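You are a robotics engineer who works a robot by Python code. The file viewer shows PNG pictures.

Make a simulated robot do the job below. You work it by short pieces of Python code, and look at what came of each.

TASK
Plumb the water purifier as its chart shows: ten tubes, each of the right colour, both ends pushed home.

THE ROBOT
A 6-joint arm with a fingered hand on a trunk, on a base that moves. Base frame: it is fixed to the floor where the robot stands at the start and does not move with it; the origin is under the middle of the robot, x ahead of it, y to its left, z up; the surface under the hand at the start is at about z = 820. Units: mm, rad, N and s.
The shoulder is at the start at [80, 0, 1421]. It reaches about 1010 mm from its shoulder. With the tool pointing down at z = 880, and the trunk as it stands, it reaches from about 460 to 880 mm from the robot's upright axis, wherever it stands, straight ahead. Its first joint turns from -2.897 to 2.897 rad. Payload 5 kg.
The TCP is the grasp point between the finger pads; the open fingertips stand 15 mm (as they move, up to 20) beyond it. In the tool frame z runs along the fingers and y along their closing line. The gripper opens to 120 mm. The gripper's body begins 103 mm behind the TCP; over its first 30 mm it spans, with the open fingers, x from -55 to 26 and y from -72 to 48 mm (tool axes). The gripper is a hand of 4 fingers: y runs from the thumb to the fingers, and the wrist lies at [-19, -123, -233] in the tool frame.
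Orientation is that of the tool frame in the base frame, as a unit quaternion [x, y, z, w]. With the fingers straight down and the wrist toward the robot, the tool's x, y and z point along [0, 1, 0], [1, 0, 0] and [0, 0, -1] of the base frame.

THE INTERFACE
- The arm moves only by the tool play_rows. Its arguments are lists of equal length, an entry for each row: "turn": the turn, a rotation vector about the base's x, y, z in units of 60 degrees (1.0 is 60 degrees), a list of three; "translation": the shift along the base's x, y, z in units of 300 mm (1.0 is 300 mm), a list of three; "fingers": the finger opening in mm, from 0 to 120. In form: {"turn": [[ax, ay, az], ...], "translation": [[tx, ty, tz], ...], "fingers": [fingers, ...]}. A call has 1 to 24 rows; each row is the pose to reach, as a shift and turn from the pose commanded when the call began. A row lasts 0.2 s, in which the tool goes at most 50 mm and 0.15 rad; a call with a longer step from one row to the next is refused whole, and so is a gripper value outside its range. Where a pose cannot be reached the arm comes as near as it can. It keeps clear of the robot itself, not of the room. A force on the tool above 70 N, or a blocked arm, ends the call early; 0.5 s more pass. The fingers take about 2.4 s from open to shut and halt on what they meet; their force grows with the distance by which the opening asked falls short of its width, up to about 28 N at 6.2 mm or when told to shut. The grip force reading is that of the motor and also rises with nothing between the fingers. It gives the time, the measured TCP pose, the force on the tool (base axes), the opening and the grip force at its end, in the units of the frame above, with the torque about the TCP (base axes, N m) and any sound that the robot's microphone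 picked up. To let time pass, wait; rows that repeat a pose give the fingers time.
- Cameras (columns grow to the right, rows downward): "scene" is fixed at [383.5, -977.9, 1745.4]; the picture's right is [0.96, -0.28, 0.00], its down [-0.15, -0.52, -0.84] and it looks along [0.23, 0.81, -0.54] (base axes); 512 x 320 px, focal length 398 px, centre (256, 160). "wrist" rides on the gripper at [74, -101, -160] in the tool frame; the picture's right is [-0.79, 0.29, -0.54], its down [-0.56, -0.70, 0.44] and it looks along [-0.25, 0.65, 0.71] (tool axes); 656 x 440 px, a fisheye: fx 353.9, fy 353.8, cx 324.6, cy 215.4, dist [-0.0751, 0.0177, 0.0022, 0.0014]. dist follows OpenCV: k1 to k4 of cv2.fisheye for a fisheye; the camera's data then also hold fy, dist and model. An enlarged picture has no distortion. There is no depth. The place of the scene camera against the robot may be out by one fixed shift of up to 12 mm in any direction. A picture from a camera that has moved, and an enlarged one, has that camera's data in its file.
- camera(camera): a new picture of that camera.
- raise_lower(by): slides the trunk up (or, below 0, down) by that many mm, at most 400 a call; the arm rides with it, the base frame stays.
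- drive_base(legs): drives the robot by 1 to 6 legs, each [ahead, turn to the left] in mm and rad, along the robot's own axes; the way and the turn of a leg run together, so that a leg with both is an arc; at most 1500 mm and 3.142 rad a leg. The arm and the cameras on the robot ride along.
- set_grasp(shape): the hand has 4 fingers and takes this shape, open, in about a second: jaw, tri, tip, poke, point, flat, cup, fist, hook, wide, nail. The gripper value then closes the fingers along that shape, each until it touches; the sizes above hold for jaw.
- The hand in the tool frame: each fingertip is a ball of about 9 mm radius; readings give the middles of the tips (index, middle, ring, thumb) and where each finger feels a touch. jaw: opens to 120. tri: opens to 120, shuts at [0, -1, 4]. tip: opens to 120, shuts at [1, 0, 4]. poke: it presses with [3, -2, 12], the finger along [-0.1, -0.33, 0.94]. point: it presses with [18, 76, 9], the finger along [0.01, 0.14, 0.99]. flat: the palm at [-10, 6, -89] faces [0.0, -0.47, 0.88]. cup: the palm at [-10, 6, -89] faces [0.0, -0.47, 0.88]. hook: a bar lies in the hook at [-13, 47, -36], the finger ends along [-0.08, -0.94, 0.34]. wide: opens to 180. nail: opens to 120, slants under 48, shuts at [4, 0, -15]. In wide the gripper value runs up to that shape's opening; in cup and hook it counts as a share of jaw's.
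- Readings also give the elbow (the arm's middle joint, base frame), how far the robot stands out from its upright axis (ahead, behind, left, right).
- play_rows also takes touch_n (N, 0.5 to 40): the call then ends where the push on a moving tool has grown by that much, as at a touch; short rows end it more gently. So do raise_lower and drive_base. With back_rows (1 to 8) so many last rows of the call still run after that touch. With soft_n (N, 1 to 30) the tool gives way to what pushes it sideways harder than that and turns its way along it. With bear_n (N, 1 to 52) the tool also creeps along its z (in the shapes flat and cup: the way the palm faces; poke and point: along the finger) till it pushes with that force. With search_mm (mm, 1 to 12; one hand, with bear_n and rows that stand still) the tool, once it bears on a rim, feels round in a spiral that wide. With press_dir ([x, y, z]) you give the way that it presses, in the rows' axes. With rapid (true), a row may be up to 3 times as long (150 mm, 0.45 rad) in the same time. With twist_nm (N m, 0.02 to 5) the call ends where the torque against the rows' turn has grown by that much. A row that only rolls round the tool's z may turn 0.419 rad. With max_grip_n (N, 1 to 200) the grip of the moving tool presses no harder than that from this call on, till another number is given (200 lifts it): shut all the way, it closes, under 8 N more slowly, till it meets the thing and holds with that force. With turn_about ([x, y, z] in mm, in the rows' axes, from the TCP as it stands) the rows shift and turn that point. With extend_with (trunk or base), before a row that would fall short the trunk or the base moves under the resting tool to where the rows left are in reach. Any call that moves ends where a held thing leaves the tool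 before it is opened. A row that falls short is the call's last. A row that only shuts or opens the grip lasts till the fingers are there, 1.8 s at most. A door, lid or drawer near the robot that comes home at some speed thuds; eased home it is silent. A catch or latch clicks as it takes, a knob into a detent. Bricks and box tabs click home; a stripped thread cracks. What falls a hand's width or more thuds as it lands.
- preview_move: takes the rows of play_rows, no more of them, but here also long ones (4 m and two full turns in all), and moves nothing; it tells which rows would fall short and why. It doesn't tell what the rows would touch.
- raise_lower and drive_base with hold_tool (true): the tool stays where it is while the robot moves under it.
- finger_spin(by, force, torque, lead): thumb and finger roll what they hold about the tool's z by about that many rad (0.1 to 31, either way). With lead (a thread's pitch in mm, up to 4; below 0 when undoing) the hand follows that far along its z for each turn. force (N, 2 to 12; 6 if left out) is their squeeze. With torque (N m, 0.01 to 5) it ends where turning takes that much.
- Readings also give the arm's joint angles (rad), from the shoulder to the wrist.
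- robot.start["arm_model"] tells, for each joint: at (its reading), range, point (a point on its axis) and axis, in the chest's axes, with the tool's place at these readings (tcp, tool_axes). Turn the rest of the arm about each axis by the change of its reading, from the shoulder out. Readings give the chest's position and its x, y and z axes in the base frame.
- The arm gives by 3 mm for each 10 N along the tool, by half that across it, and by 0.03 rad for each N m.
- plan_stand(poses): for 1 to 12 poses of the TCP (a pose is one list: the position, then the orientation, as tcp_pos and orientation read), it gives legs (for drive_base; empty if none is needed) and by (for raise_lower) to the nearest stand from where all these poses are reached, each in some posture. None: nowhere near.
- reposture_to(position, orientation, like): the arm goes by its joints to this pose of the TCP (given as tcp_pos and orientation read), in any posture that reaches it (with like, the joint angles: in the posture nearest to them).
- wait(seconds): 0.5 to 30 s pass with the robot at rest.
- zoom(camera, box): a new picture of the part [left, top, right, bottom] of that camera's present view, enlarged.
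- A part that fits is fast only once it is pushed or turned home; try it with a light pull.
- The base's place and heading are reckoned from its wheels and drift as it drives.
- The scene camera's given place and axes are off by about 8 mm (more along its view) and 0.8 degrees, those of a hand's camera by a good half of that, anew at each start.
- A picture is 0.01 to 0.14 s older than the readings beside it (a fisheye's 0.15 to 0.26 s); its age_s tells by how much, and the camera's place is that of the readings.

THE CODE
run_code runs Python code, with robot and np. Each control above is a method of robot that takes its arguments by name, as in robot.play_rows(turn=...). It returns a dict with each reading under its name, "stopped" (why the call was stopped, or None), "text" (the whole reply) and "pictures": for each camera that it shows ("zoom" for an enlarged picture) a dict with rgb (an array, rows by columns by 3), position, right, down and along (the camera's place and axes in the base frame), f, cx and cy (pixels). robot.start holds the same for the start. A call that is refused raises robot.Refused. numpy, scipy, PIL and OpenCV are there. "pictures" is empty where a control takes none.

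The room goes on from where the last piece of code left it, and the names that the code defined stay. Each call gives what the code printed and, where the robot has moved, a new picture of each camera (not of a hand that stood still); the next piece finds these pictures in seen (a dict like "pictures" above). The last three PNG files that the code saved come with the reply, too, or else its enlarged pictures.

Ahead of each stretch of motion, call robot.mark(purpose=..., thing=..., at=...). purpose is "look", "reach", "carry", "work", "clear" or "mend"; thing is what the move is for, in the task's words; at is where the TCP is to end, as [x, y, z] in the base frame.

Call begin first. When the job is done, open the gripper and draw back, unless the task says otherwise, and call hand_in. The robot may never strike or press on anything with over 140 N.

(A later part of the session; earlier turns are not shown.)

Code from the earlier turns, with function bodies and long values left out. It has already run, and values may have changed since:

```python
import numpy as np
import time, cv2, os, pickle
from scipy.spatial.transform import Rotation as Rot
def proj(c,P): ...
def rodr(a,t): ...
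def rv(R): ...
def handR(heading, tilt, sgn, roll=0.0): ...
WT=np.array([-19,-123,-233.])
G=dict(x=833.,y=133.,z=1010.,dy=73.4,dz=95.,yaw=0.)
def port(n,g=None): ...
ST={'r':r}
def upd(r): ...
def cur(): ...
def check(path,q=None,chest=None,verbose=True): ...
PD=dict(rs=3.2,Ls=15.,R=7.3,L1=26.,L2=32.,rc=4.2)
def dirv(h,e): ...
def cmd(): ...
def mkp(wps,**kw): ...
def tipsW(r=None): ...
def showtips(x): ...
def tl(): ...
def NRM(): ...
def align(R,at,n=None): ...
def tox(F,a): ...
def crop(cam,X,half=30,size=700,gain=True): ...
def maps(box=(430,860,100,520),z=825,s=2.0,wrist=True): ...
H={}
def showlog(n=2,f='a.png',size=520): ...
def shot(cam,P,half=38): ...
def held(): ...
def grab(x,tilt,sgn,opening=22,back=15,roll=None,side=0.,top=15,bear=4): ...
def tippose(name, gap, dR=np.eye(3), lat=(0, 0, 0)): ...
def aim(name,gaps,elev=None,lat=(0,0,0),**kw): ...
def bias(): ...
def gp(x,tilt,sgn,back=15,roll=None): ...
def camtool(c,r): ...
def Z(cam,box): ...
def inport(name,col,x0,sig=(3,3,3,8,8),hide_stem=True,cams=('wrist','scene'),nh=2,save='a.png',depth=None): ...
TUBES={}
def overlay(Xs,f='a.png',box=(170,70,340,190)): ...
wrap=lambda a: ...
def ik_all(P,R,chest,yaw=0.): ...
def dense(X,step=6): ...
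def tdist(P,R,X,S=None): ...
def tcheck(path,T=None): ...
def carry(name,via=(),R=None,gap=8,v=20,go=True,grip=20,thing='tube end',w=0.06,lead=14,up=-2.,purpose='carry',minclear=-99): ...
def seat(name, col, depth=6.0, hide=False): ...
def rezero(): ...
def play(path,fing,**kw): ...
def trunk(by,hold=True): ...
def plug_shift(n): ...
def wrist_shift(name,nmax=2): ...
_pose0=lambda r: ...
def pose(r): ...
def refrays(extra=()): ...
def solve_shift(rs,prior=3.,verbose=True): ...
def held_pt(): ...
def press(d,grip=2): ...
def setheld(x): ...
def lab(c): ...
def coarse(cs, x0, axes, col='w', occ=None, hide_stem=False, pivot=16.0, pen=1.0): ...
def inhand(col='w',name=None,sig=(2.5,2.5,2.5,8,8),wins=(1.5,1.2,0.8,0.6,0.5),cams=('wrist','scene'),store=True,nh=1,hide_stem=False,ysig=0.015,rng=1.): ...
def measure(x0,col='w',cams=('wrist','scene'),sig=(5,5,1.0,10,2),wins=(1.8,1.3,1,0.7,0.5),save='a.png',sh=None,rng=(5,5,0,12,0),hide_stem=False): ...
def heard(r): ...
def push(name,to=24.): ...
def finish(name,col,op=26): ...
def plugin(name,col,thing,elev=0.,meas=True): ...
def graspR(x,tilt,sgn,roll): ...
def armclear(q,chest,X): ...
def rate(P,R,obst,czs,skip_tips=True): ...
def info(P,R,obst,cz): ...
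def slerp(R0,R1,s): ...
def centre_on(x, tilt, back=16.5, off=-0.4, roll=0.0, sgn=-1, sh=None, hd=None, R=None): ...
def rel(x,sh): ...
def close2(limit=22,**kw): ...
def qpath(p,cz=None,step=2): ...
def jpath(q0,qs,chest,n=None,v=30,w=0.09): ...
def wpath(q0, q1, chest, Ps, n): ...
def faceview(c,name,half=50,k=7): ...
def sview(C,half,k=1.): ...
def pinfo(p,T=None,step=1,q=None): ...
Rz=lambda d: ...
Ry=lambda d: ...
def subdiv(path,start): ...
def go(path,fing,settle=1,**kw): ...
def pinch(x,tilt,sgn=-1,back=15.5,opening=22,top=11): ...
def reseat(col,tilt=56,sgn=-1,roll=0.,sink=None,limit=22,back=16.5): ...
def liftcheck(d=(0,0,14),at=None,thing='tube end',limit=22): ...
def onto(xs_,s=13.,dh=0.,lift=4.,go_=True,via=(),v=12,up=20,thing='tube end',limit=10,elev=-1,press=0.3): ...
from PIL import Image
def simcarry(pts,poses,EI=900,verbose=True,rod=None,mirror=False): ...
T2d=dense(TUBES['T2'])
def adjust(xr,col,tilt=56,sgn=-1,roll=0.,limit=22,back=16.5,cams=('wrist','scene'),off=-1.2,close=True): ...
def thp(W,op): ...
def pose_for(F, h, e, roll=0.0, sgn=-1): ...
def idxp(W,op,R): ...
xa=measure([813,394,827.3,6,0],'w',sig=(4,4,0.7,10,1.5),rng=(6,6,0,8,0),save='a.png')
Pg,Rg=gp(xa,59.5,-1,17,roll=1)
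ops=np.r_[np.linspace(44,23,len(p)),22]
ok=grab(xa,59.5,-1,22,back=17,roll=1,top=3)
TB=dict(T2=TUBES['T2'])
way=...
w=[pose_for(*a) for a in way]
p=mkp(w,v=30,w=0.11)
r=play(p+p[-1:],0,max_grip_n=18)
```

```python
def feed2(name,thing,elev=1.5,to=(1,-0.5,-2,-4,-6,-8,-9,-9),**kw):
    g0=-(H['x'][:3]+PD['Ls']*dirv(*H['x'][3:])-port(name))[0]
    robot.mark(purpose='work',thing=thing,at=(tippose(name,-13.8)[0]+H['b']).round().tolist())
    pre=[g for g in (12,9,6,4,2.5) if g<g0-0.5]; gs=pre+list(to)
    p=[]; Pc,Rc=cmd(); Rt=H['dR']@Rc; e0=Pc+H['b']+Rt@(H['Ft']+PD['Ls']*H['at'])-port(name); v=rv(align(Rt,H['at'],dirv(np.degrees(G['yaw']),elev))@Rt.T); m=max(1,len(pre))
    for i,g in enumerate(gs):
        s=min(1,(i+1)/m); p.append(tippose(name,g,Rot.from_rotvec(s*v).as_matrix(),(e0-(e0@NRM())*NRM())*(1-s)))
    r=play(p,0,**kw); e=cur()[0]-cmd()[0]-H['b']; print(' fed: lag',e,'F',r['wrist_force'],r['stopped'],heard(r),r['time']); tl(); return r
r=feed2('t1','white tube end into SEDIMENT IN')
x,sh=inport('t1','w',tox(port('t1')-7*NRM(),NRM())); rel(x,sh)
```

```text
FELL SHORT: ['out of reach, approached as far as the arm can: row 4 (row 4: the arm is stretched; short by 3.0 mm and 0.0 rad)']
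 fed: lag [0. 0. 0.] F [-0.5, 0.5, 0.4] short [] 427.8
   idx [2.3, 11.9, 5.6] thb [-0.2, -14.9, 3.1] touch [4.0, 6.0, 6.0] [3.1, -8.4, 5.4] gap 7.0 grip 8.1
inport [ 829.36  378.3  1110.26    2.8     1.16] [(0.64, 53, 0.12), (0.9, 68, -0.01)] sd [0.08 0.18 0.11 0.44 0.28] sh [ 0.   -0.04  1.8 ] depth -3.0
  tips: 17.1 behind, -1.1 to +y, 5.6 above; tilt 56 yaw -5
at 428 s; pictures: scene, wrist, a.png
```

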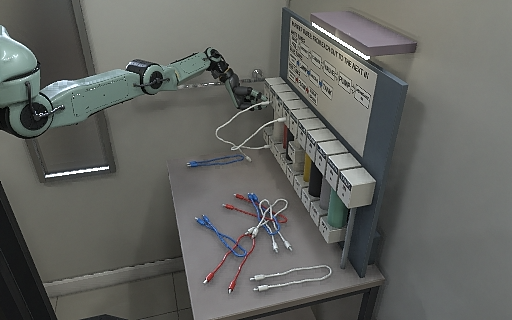

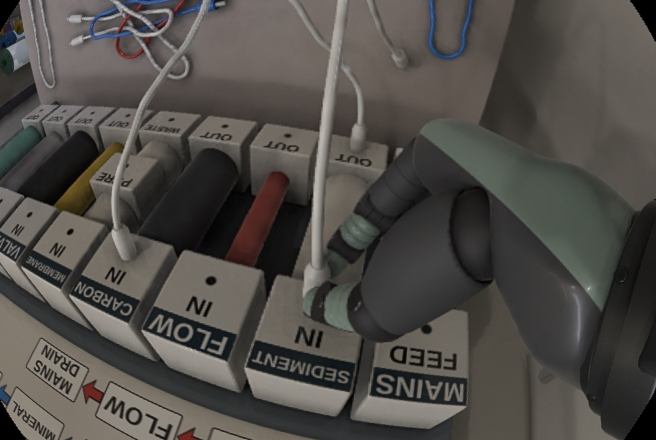

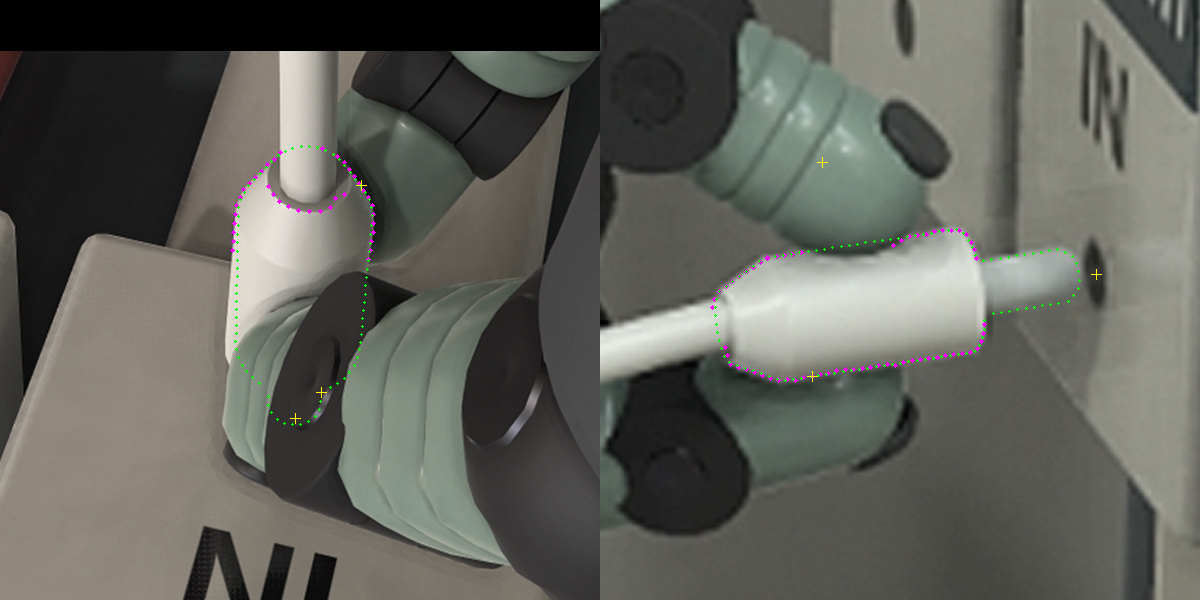

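```python
x,q=inhand('w','t1',ysig=0.06); showlog(1,'a.png'); P,R=cur(); print('D now',np.linalg.norm(P+R@WT-[80,0,1335]),ST['r']['joint angles'],ST['r']['chest position'])
def feedpath(name,gs,hd,elev,droll,m):
    Pc,Rc=cmd(); Rt=H['dR']@Rc; e0=Pc+H['b']+Rt@(H['Ft']+PD['Ls']*H['at'])-port(name); n=dirv(hd,elev)
    v=rv(rodr(n,np.radians(droll))@align(Rt,H['at'],n)@Rt.T); p=[]
    for i,g in enumerate(gs):
        s=min(1,(i+1)/m); p.append(tippose(name,g,Rot.from_rotvec(s*v).as_matrix(),(e0-(e0@NRM())*NRM())*(1-min(1,s*2))))
    return p
for dr in (6,9,12):
    p=feedpath('t1',(3,2,0.5,-1.5,-3.5,-5.5,-7.5,-9,-9),3,3,dr,3); print(dr,[round(np.linalg.norm(P+R@WT-[80,0,1335])) for P,R in p])
```

```text
held [ 827.65  374.86 1112.54   -9.6     4.31] [(0.16, 58), (0.45, 95)] sh [ 0.   -0.47  1.43] pinch 16.6 behind, 4.6 above, tilt 67 yaw -9.0 ('tip-port', array([-4.91, -6.65,  3.47]))
D now 750.6914950963828 [-0.747, 1.365, 0.0, 0.211, -0.794, -1.333, -1.751] [-0.1, 0.6, 1340.2]
6 [734, 717, 699, 701, 702, 704, 705, 706, 706]
9 [732, 713, 693, 695, 696, 698, 699, 701, 701]
12 [730, 708, 687, 689, 690, 692, 693, 695, 695]
at 429 s; pictures: a.png
```

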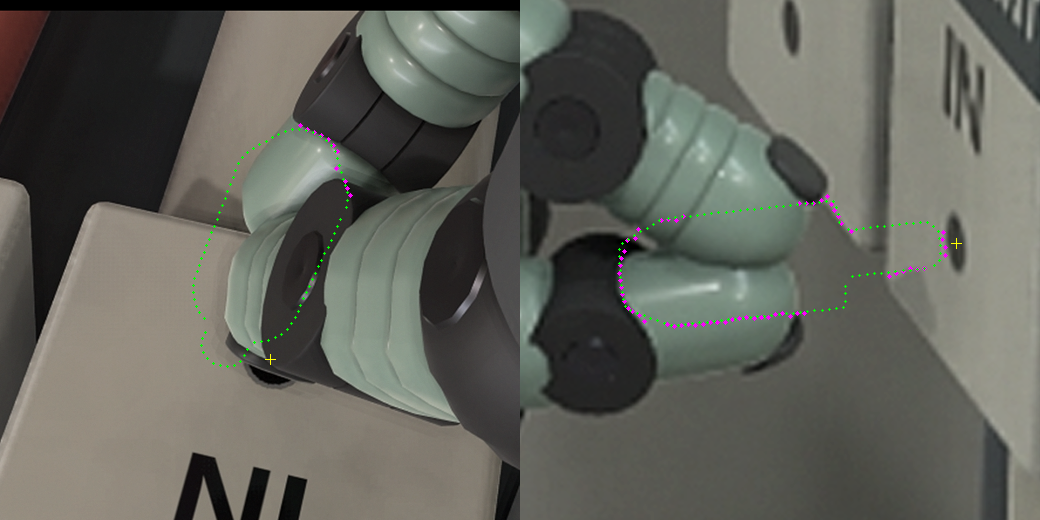

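```python
r=upd(robot.wait(seconds=0.5)); rezero(); print(heard(r))
maps((480,860,260,540),826,2.5,wrist=True)
```

```text
[]
at 430 s; pictures: scene, wrist, map.png
```

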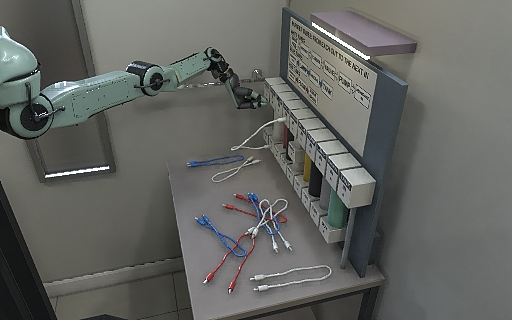

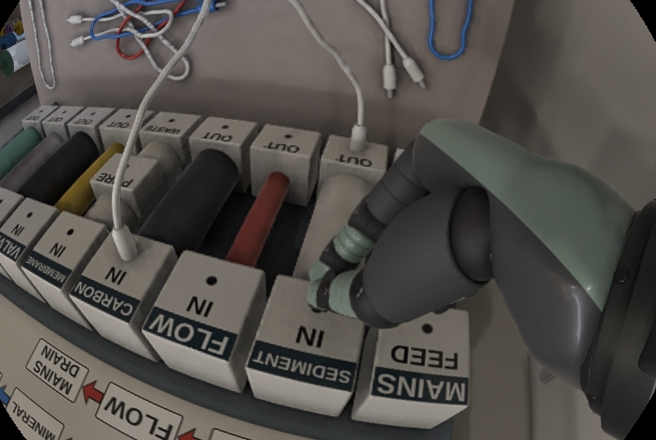

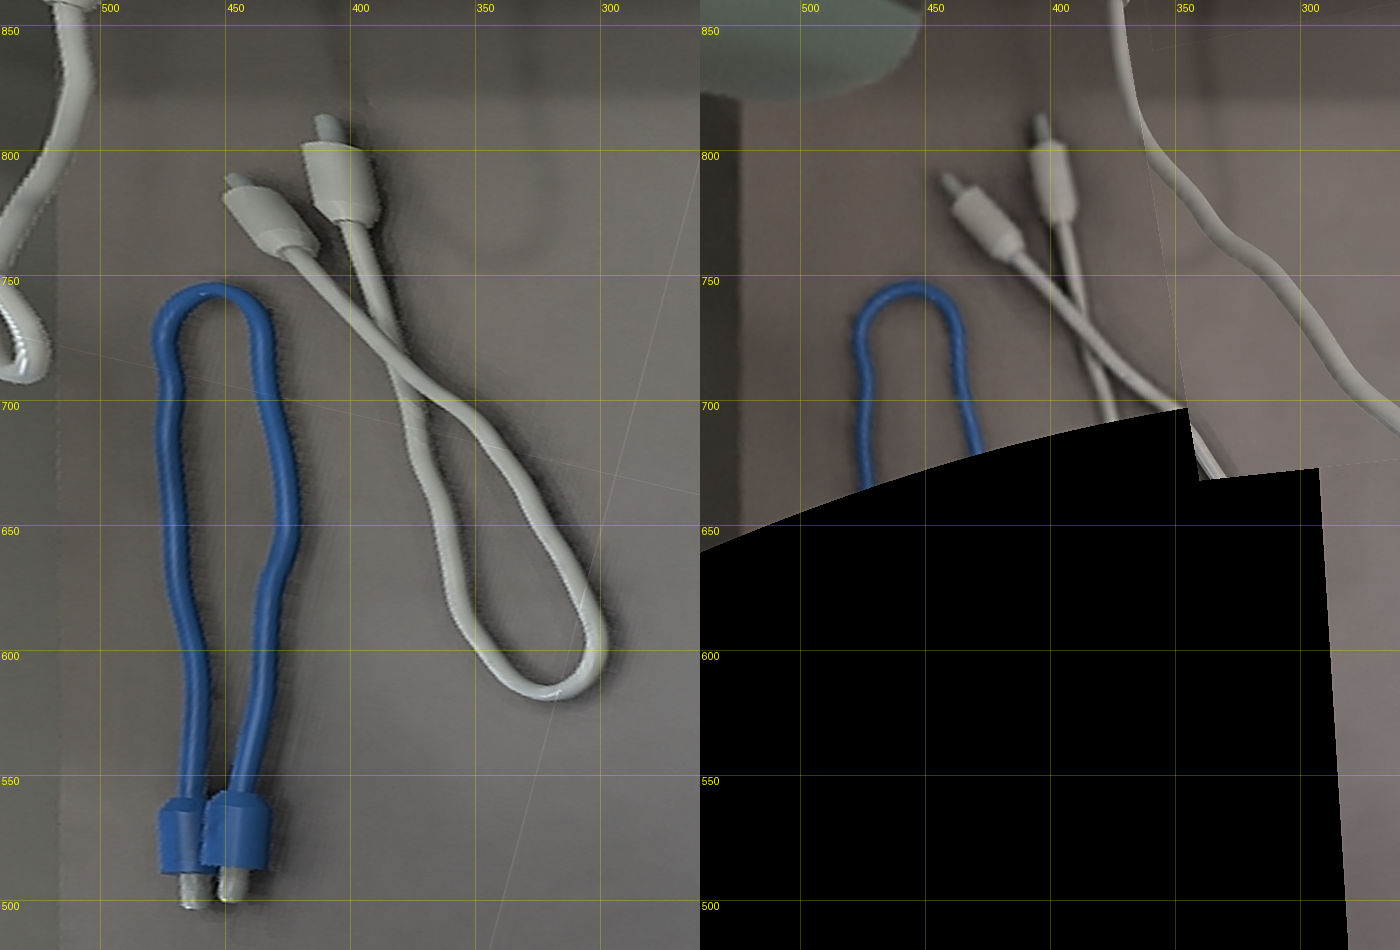

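```python
sh=solve_shift(refrays())
xa=measure([781,435,827.5,42,0],'w',sig=(4,4,1,10,2.5),rng=(4,4,0,8,0),sh=sh,save='a.png')
xb=measure([801,402,827.3,9,0],'w',sig=(4,4,0.7,10,1.5),rng=(4,4,0,8,0),sh=sh,save='b.png')
xg=xa.copy(); xg[:3]=xa[:3]-17*dirv(xa[3],xa[4])+17*dirv(30,0); xg[3:]=30,0
Pg,Rg=gp(xg,59,-1,17,roll=1); Pc,Rc=cmd(); R0=handR(8,59,-1,1)
p=mkp([(Pc+[-80,10,-15],slerp(Rc,R0,0.15)),(np.array([680,410,960.]),slerp(Rc,R0,0.7)),(np.array([695,405,865.]),slerp(R0,Rg,0.6)),(Pg+[-22,-12,20],Rg),(Pg+[0,0,17],Rg,0.45)],v=36,w=0.115); check(p); pinfo(p,TB,step=2); print(np.linalg.norm(Pg+Rg@WT-[80,0,1340]))
```

```text
 shift [ 2.02  0.4  -0.47] sd [0.59 0.42 0.64] [('t2', 0.5), ('t3', 0.3), ('b1', 0.4), ('b2', 0.1), ('b3', 0.1), ('b4', 0.2)]
plug [778.71 434.99 827.96  42.56  -4.26] [(0.93, 122), (0.91, 80)] sd [0.04 0.04 0.06 0.11 0.2 ]
plug [798.85 403.18 827.98  12.14   0.7 ] [(0.94, 123), (0.97, 102)] sd [0.04 0.04 0.05 0.13 0.18]
rows 19 bad [] margin 0.35 jump 0.32 |q6|min 0.91 hand 23 (18, 16) arm 101 qend [-0.36  0.67  0.84  1.1  -0.93 -2.53]
0  [ 798.  386. 1110.] [-0.76  1.21  0.56 -0.75 -1.47 -1.87] arm 101 env 35 
2  [ 741.  393. 1096.] [-0.79  0.98  1.07 -0.64 -1.64 -1.92] arm 122 env 92 
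4  [ 717.  398. 1064.] [-0.78  0.85  1.29 -0.48 -1.63 -1.84] arm 138 env 107 
6  [ 704.  402. 1027.] [-0.74  0.73  1.44 -0.32 -1.54 -1.74] arm 160 env 115 
8  [691. 407. 989.] [-0.7   0.6   1.56 -0.15 -1.4  -1.64] arm 188 env 129 
10  [682. 409. 951.] [-0.64  0.48  1.61  0.04 -1.22 -1.61] arm 176 env 112 
12  [688. 407. 909.] [-0.54  0.41  1.55  0.37 -1.02 -1.77] arm 151 env 74 
14  [701. 406. 870.] [-0.43  0.41  1.37  0.78 -0.91 -2.1 ] arm 119 env 38 T2 6
16  [747. 414. 851.] [-0.36  0.6   0.98  1.05 -0.95 -2.46] arm 111 env 20 T2 -25
18  [763. 422. 849.] [-0.36  0.67  0.84  1.1  -0.93 -2.53] arm 108 env 17 T2 -25
724.9268209871891
at 430 s; pictures: a.png, b.png
```

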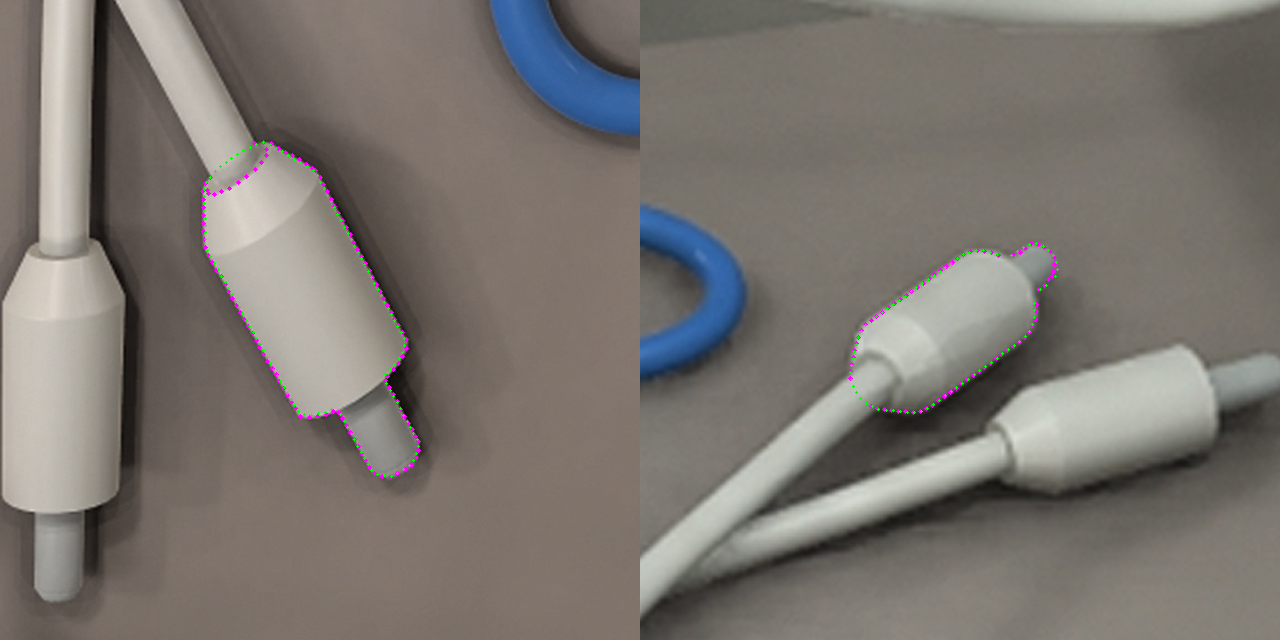

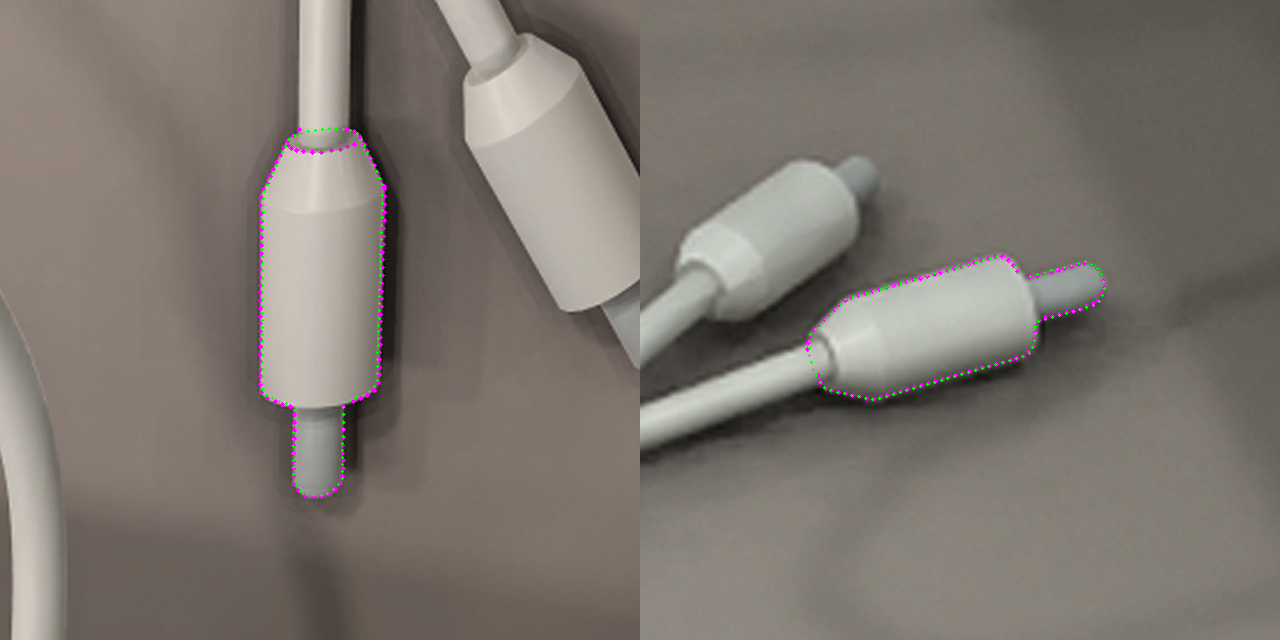

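```python
R=handR(28,58,-1,1)
def thp(W,op,R): return np.array(W,float)-R@np.array([-0.4,-(op/2+10.0),3.4])-bias()
Pl=thp([785,417.5,843],20,R)
p=mkp([(Pc+[-80,10,-15],slerp(Rc,R0,0.15)),(np.array([680,410,960.]),slerp(Rc,R0,0.7)),(np.array([695,408,860.]),slerp(R0,R,0.6)),(Pl+[-22,-8,5],R),(Pl,R,0.45)],v=36,w=0.115); ck=check(p)
robot.mark(purpose='mend',thing='fallen white tube: its upper end',at=[765,423,832])
r=play(p+p[-1:],21,max_grip_n=5); tl(); print(tipsW(),r['wrist_force'],bias())
p=[(thp(W,20,R),R) for W in ((785,417,840),(785,417,837),(785,416.5,835),(785,416,833.5))]
r=play(p,21,touch_n=2.); print(r['stopped'],tipsW(),r['wrist_force']); tl()
Image.fromarray(np.hstack([crop('wrist',np.array([780,415,828.]),50),crop('scene',np.array([780,415,828.]),50)])).save('c.png')
```

```text
rows 19 bad [] margin 0.36 jump 0.33 |q6|min 0.86 hand 20 (18, 0) arm 101 qend [-0.38  0.72  0.75  1.1  -0.86 -2.53]
   idx [1.5, 18.8, 4.8] thb [0.3, -20.8, 4.4] touch None None gap 20.6 grip 0.2
[[768.34 451.93 841.03]
 [787.02 417.   841.55]] [0.0, 1.1, 0.2] [ 1.31  0.02 -0.31]
stopped in row 4: the force on the tool changed by as much as was asked; the commanded pose now lies on the row's line, as far along as the tool got [[766.36 450.43 832.5 ]
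 [784.46 415.73 834.6 ]] [0.7, 0.6, 0.6]
   idx [1.5, 18.8, 4.8] thb [-0.8, -20.3, 3.3] touch None [7.9, -32.2, -7.4] gap 21.9 grip 0.2
at 436 s; pictures: scene, wrist, c.png
```

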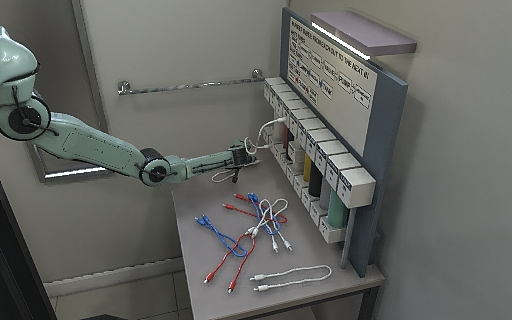

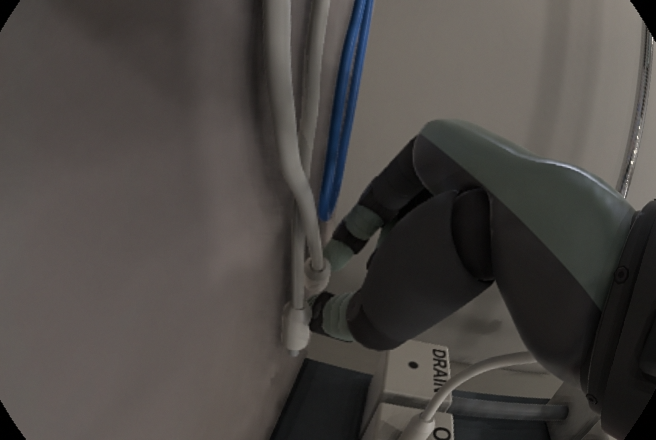

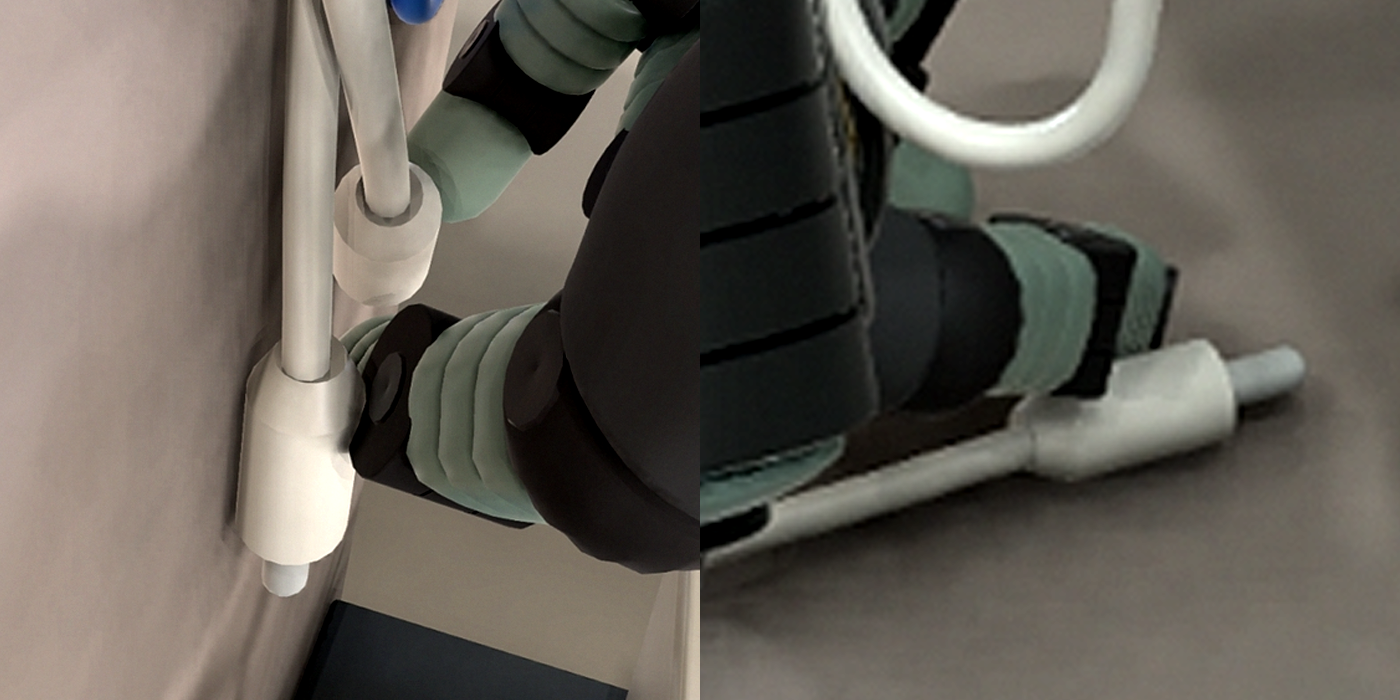

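```python
W=[((785.5,411,834.8),25),((785.5,405,834.8),31),((785,399,834.8),36),((783,397,834.8),36),((778,403,834.5),27),((777,405,834.5),23),((777,405,834.5),23)]
r=play([(thp(w,o,R),R) for w,o in W],[o for w,o in W]); print(r['stopped'],tipsW(),r['wrist_force']); tl()
xa=measure(xa,'w',cams=('wrist',),sig=(3,3,1,10,3),rng=(3,6,1,8,2),save='a.png'); rel(xa,np.zeros(3))
xb=measure([798,385,827.3,5,0],'w',sig=(4,4,0.7,10,1.5),rng=(6,10,0,14,0),save='b.png')
```

```text
None [[758.91 442.19 833.3 ]
 [778.63 406.19 835.25]] [-0.2, -0.2, 0.6]
   idx [2.2, 19.6, 4.3] thb [-0.5, -21.4, 3.6] touch None None gap 22.6 grip 0.0
plug [775.6  427.03 827.74  44.32  -5.11] [(0.86, 58)] sd [1.54 2.42 0.38 0.51 0.28]
  tips: 7.2 behind, 3.9 to +y, 5.6 above; tilt 59 yaw 16
plug [797.48 383.49 828.06   5.03   0.03] [(0.87, 100), (0.72, 104)] sd [0.1  0.1  0.05 0.21 0.15]
at 438 s; pictures: scene, wrist, a.png, b.png
```

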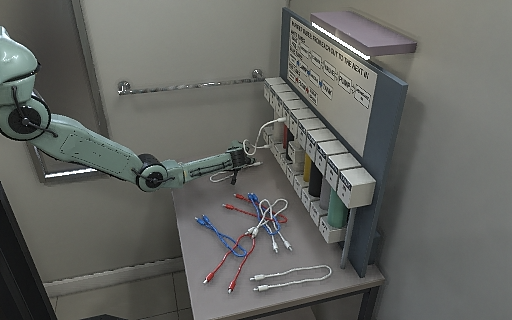

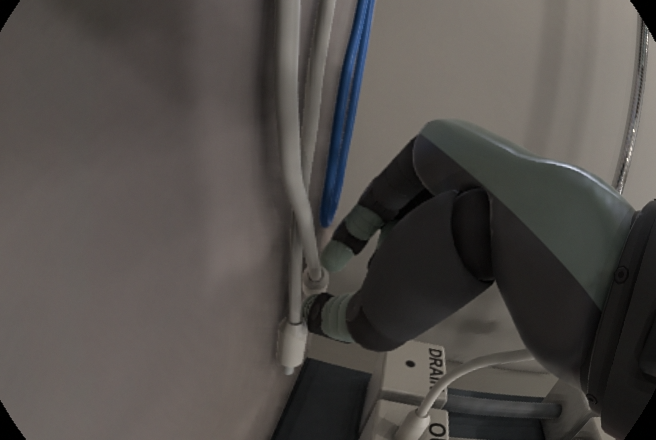

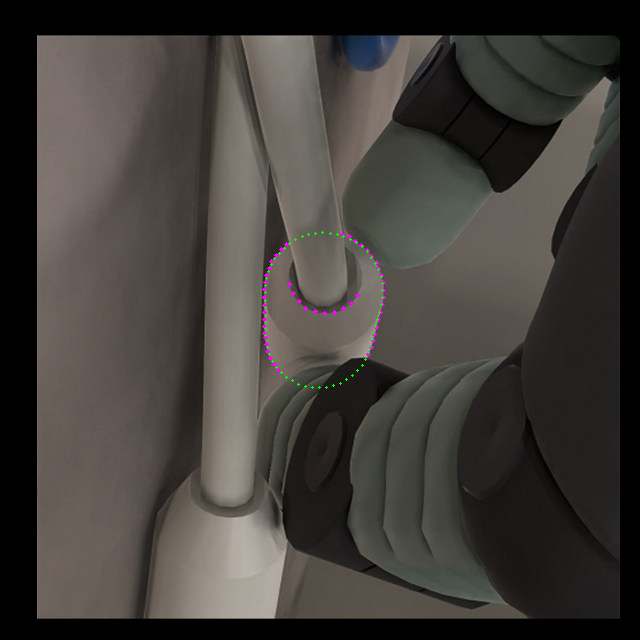

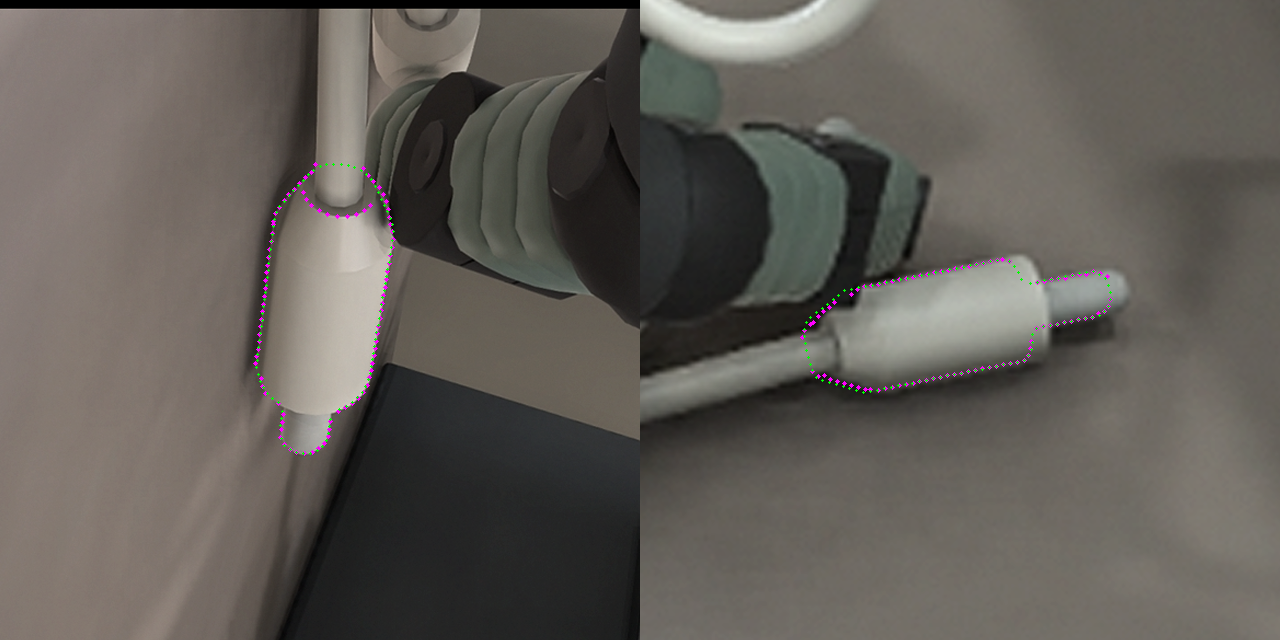

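```python
c=shot('scene',np.array([787,440,827.]),30); im=cv2.resize(c['rgb'],None,fx=2,fy=2,interpolation=cv2.INTER_CUBIC)
cw=shot('wrist',xa[:3]); vd=xa[:3]-cw['position']; vd/=np.linalg.norm(vd); print(vd)
for k,col in zip((-4,0,4,8),((255,0,0),(0,255,0),(255,255,0),(0,255,255))):
    F=xa[:3]+vd*k; T=F+12.5*dirv(*xa[3:]); u,v=proj(c,T)[0]*2; cv2.circle(im,(int(u),int(v)),int(2*3.15*c['f']/np.linalg.norm(T-c['position'])),col,1)
Image.fromarray(im).save('a.png')
```

```text
[ 0.53  0.84 -0.13]
at 438 s; pictures: a.png
```

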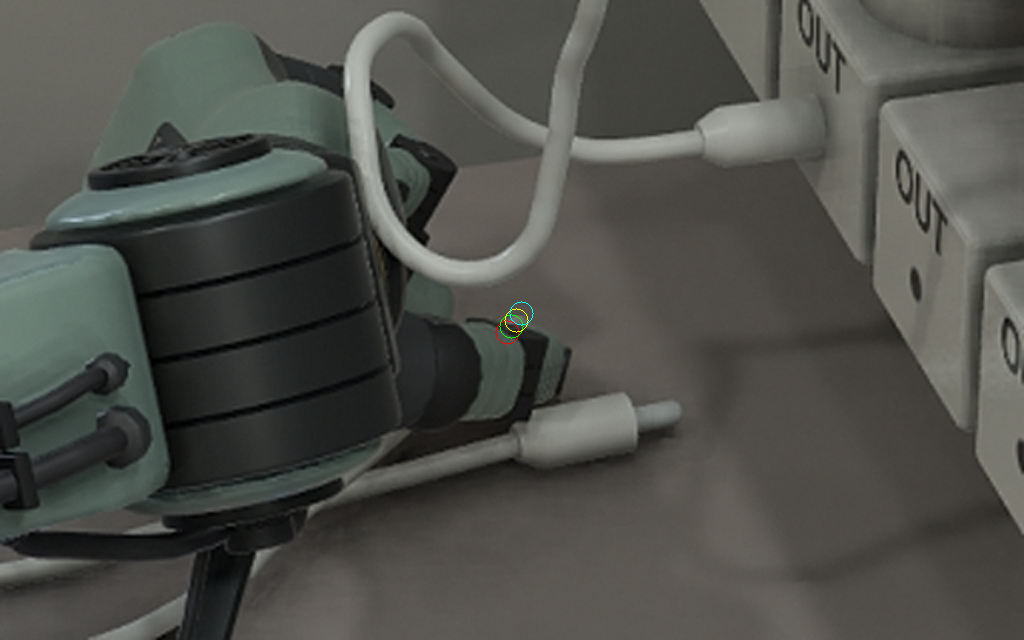

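```python
xa[:3]+=1.5*vd
xg=xa.copy(); xg[:3]=xa[:3]-16.5*dirv(xa[3],0)+16.5*dirv(34,0); xg[3:]=34,0; xg[2]=827.3
Pg,Rg=gp(xg,58,-1,16.5,roll=1)
p=mkp([(Pg+[0,0,6],Rg)],v=5,w=0.05); r=play(p+p[-1:],21); print(tipsW(),r['wrist_force']); showtips(xg)
ok=grab(xg,58,-1,21,back=16.5,roll=1,top=3,bear=3); print(ok)
rezero(); setheld(np.r_[xg[:2],827.5,36,-4]); x,q=inhand('w',cams=('wrist',),ysig=0.06); showlog(1,'a.png')
```

```text
[[752.46 434.65 831.42]
 [775.84 402.48 832.72]] [-0.6, 0.6, 0.7]
  tips (fwd,left,up) [-16.56  21.62   4.12 -15.17 -18.12   5.42] touch [None, array([-24.55, -27.75,   4.48])]
down stopped in row 3: [760.0, 415.0, 833.4] [-0.4, 0.7, 0.3]
  tips (fwd,left,up) [-18.67  20.76   2.27 -18.48 -19.38   4.29] touch [None, array([-13.33, -24.77,  -5.26])]
  tips (fwd,left,up) [-17.01  16.02   2.31 -18.   -13.8    3.74] touch [array([-14.87,  13.08,  -1.46]), array([-18.83,  -6.38,   3.02])]
   idx [1.2, 14.9, 5.4] thb [-0.1, -14.9, 3.7] touch [3.2, 11.9, 9.2] [1.1, -7.5, 3.4] gap 10.6 grip 4.9
pinch [-17.75   0.61   3.1 ]
True
held [777.69 431.11 830.46  38.13  -0.27] [(0.71, 42)] sh [0. 0. 0.] pinch 20.7 behind, -0.6 above, tilt 58 yaw 4.6
at 442 s; pictures: scene, wrist, a.png
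```

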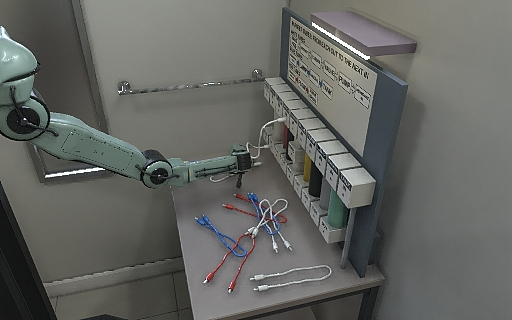

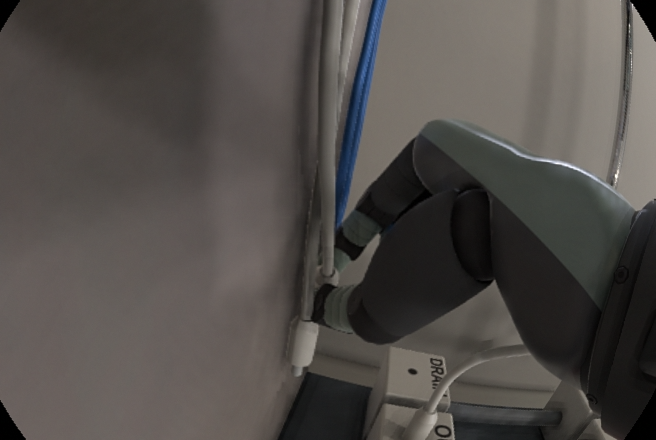

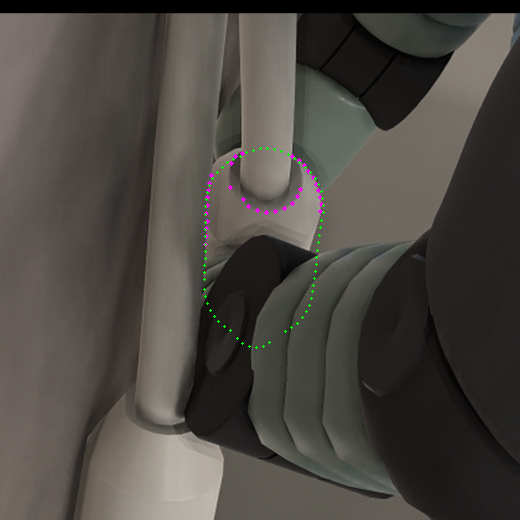

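```python
w=[pose_for([776,429,841],38,0,0)+(0.5,),pose_for([735,412,846],22,0,-6),pose_for([712,402,852],12,0,-16)]
p=mkp(w,v=22,w=0.08); ck=check(p); tcheck(p,TB)
robot.mark(purpose='carry',thing='white tube end for SEDIMENT IN',at=[806,383,1112])
r=play(p+p[-1:],0,max_grip_n=20); tl(); print(r['stopped'],r['time'])
if held(): x,q=inhand('w',ysig=0.04); showlog(1,'a.png')
```

```text
rows 10 bad [] margin 0.37 jump 0.16 |q6|min 0.82 hand 11 (0, 0) arm 99 qend [-0.6   0.36  1.46  0.14 -0.85 -1.65]
  tubes: ['T2 -25 (row 2, ball 14, [658. 266. 986.])']
   idx [2.0, 13.6, 5.1] thb [0.6, -14.8, 3.0] touch [3.2, 7.0, 6.8] [3.6, -7.9, 4.2] gap 10.7 grip 8.9
None 444.8
held [711.88 396.9  847.47   7.95  -0.93] [(0.52, 42), (0.85, 47)] sh [0. 0. 0.] pinch 18.2 behind, 1.1 above, tilt 61 yaw 0.6
at 445 s; pictures: scene, wrist, a.png
```

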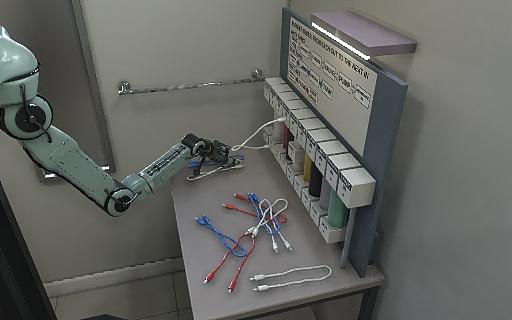

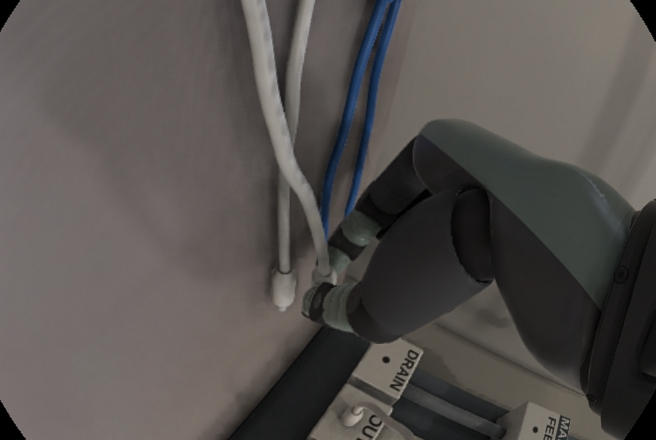

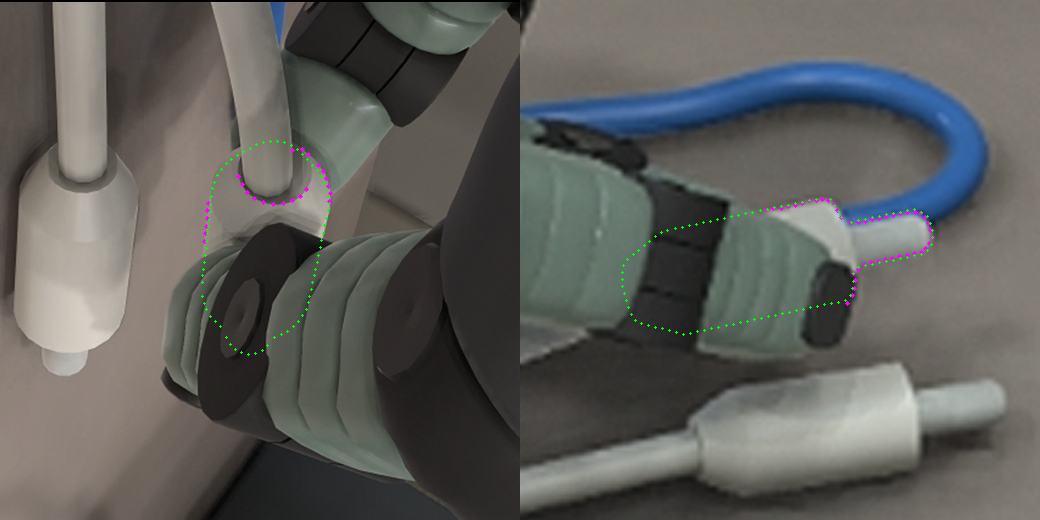

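```python
xb=measure([720,378,827.3,5,0],'w',sig=(4,4,0.7,10,1.5),rng=(8,10,0,14,0),save='b.png')
```

```text
plug [718.62 385.06 826.61   0.71   0.28] [(0.91, 91), (0.95, 107)] sd [0.08 0.1  0.07 0.2  0.15]
at 445 s; pictures: b.png
```

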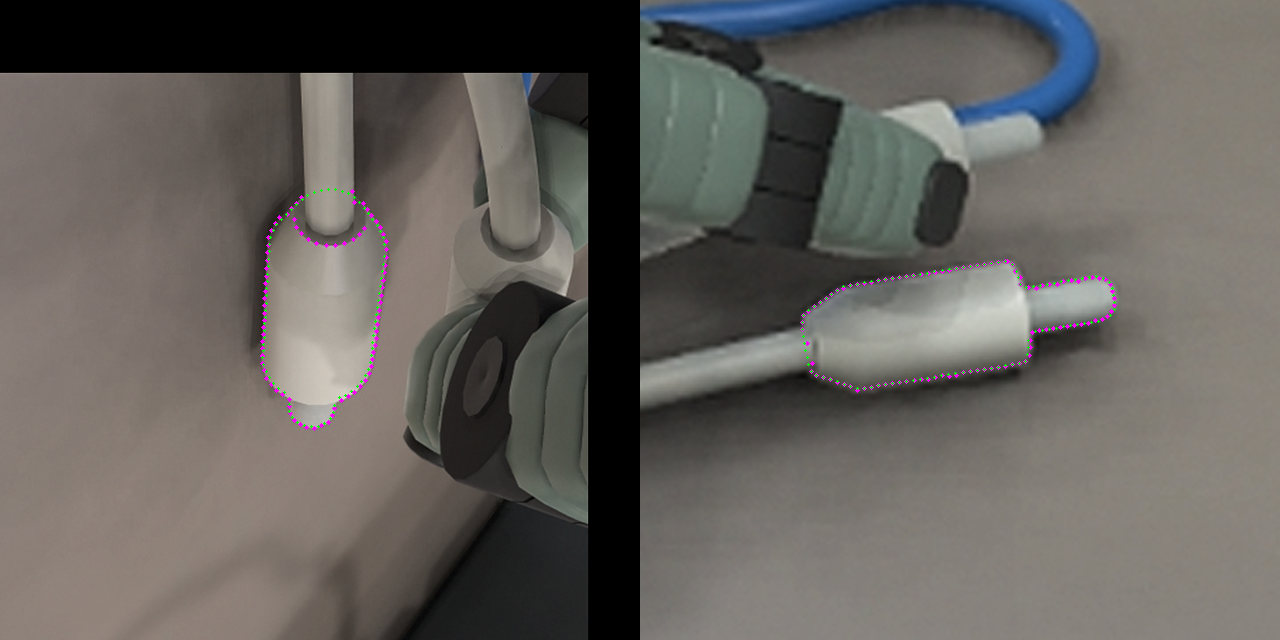

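```python
def seatpress(xs,d,hd,s=12.,roll=-4.,grip=3,limit=20,h=14.6,via=(),lift=4.):
    S=xs[:3]-s*dirv(xs[3],xs[4])+[0,0,h]; F=S+H['back']*dirv(hd,0)
    Pt,Rt=pose_for(F,hd,0,roll); Pt=Pt+bias()-H['b']
    p=mkp(list(via)+[(Pt+[0,0,lift],Rt),(Pt+[0,0,-0.3],Rt,0.35)],v=10,w=0.07); check(p)
    robot.mark(purpose='work',thing='centre the tube end in the pinch',at=Pt.round().tolist())
    r=play(p+p[-1:],0,max_grip_n=limit); print(' on twin',r['wrist_force'],r['stopped']); tl()
    if d: press(d,grip)
seatpress(xb,0,9)
x,q=inhand('w',ysig=0.04); showlog(1,'a.png'); print(cur()[0]-cmd()[0])
```

```text
rows 7 bad [] margin 1.10 jump 0.09 |q6|min 0.71 hand 20 (6, 0) arm 104 qend [-0.5   0.33  1.42  0.47 -0.71 -1.82]
 on twin [0.6, 0.0, 2.3] None
   idx [2.0, 13.6, 5.1] thb [0.6, -14.8, 3.0] touch [2.2, 7.0, 6.1] [2.1, -7.6, 2.6] gap 10.4 grip 8.8
held [723.48 388.68 842.43  12.42   2.21] [(0.63, 41), (0.76, 51)] sh [ 0.11 -0.59 -0.17] pinch 17.3 behind, 0.2 above, tilt 58 yaw 3.6 
[ 1.53 -0.27 -3.06]
at 447 s; pictures: scene, wrist, a.png
```

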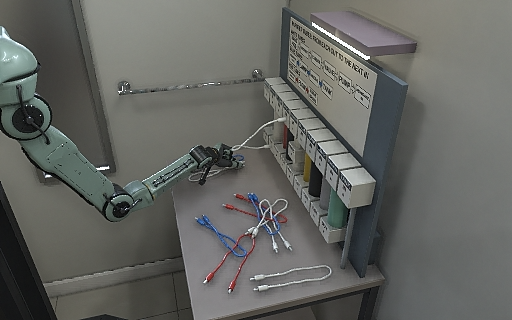

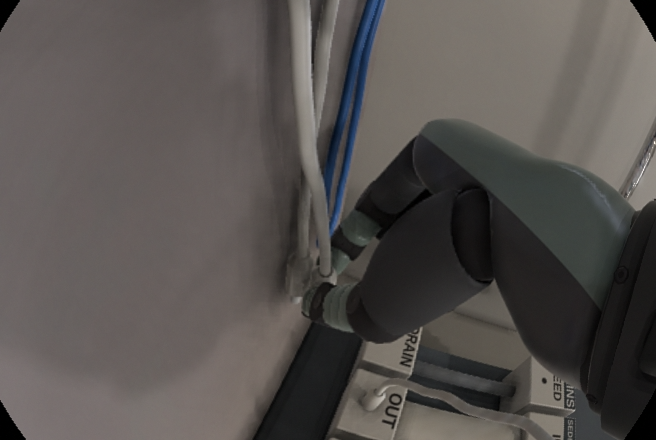

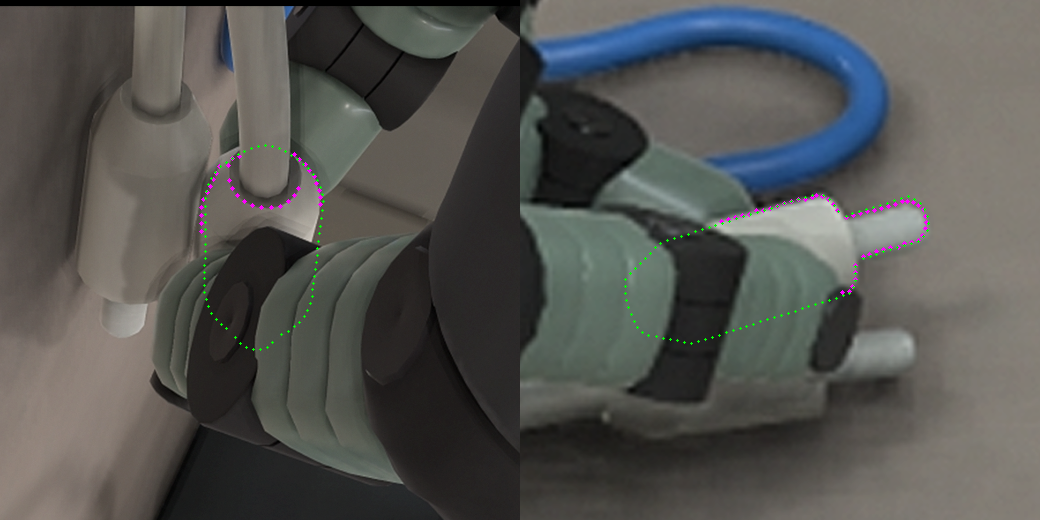

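```python
Pc,Rc=cmd(); r=play([(Pc-[0,0,0.4],Rc)]*3,0,max_grip_n=4); print(r['wrist_force']); tl()
x,q=inhand('w',ysig=0.04); showlog(1,'a.png'); print(cur()[0]-cmd()[0])
```

```text
[0.4, 0.3, 1.0]
   idx [2.0, 13.6, 5.1] thb [0.9, -15.3, 3.8] touch [1.8, 8.2, 6.3] [2.9, -8.2, 3.3] gap 11.2 grip 3.3
held [724.21 389.47 841.86  12.21   0.6 ] [(0.62, 42), (0.83, 54)] sh [ 0.11 -0.25 -0.09] pinch 18.2 behind, -0.1 above, tilt 59 yaw 3.4 
[ 1.43 -0.37 -3.06]
at 448 s; pictures: scene, wrist, a.png
```

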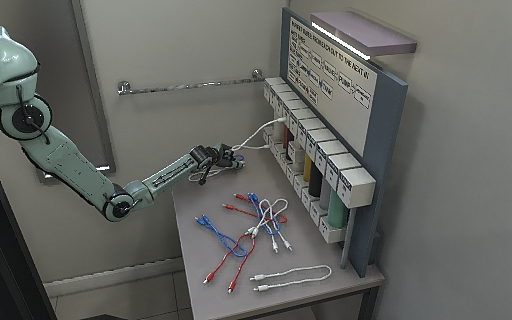

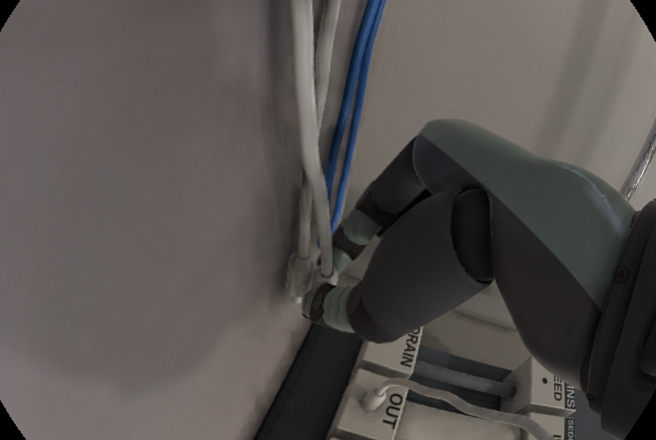

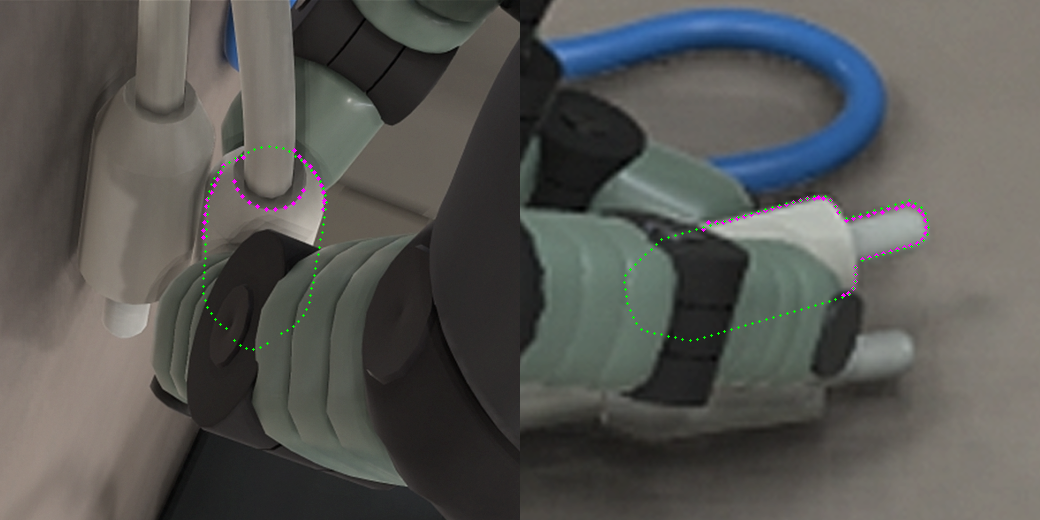

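```python
Pc,Rc=cmd(); r=play([(Pc-[0,0,0.8],Rc)]+[(Pc-[0,0,1.5],Rc)]*3,0,max_grip_n=3); print(r['wrist_force']); tl()
x,q=inhand('w',ysig=0.04); showlog(1,'a.png'); print(cur()[0]-cmd()[0])
```

```text
[0.4, 0.7, 1.6]
   idx [2.0, 13.6, 5.1] thb [0.9, -15.3, 3.8] touch [2.3, 8.1, 5.9] [2.5, -8.6, 2.6] gap 11.2 grip 3.2
held [724.18 389.28 841.96  11.79   1.26] [(0.63, 41), (0.77, 56)] sh [ 0.67  0.04 -1.72] pinch 18.5 behind, -0.6 above, tilt 59 yaw 3.1 
[ 0.53 -0.67 -0.56]
at 449 s; pictures: scene, wrist, a.png
```

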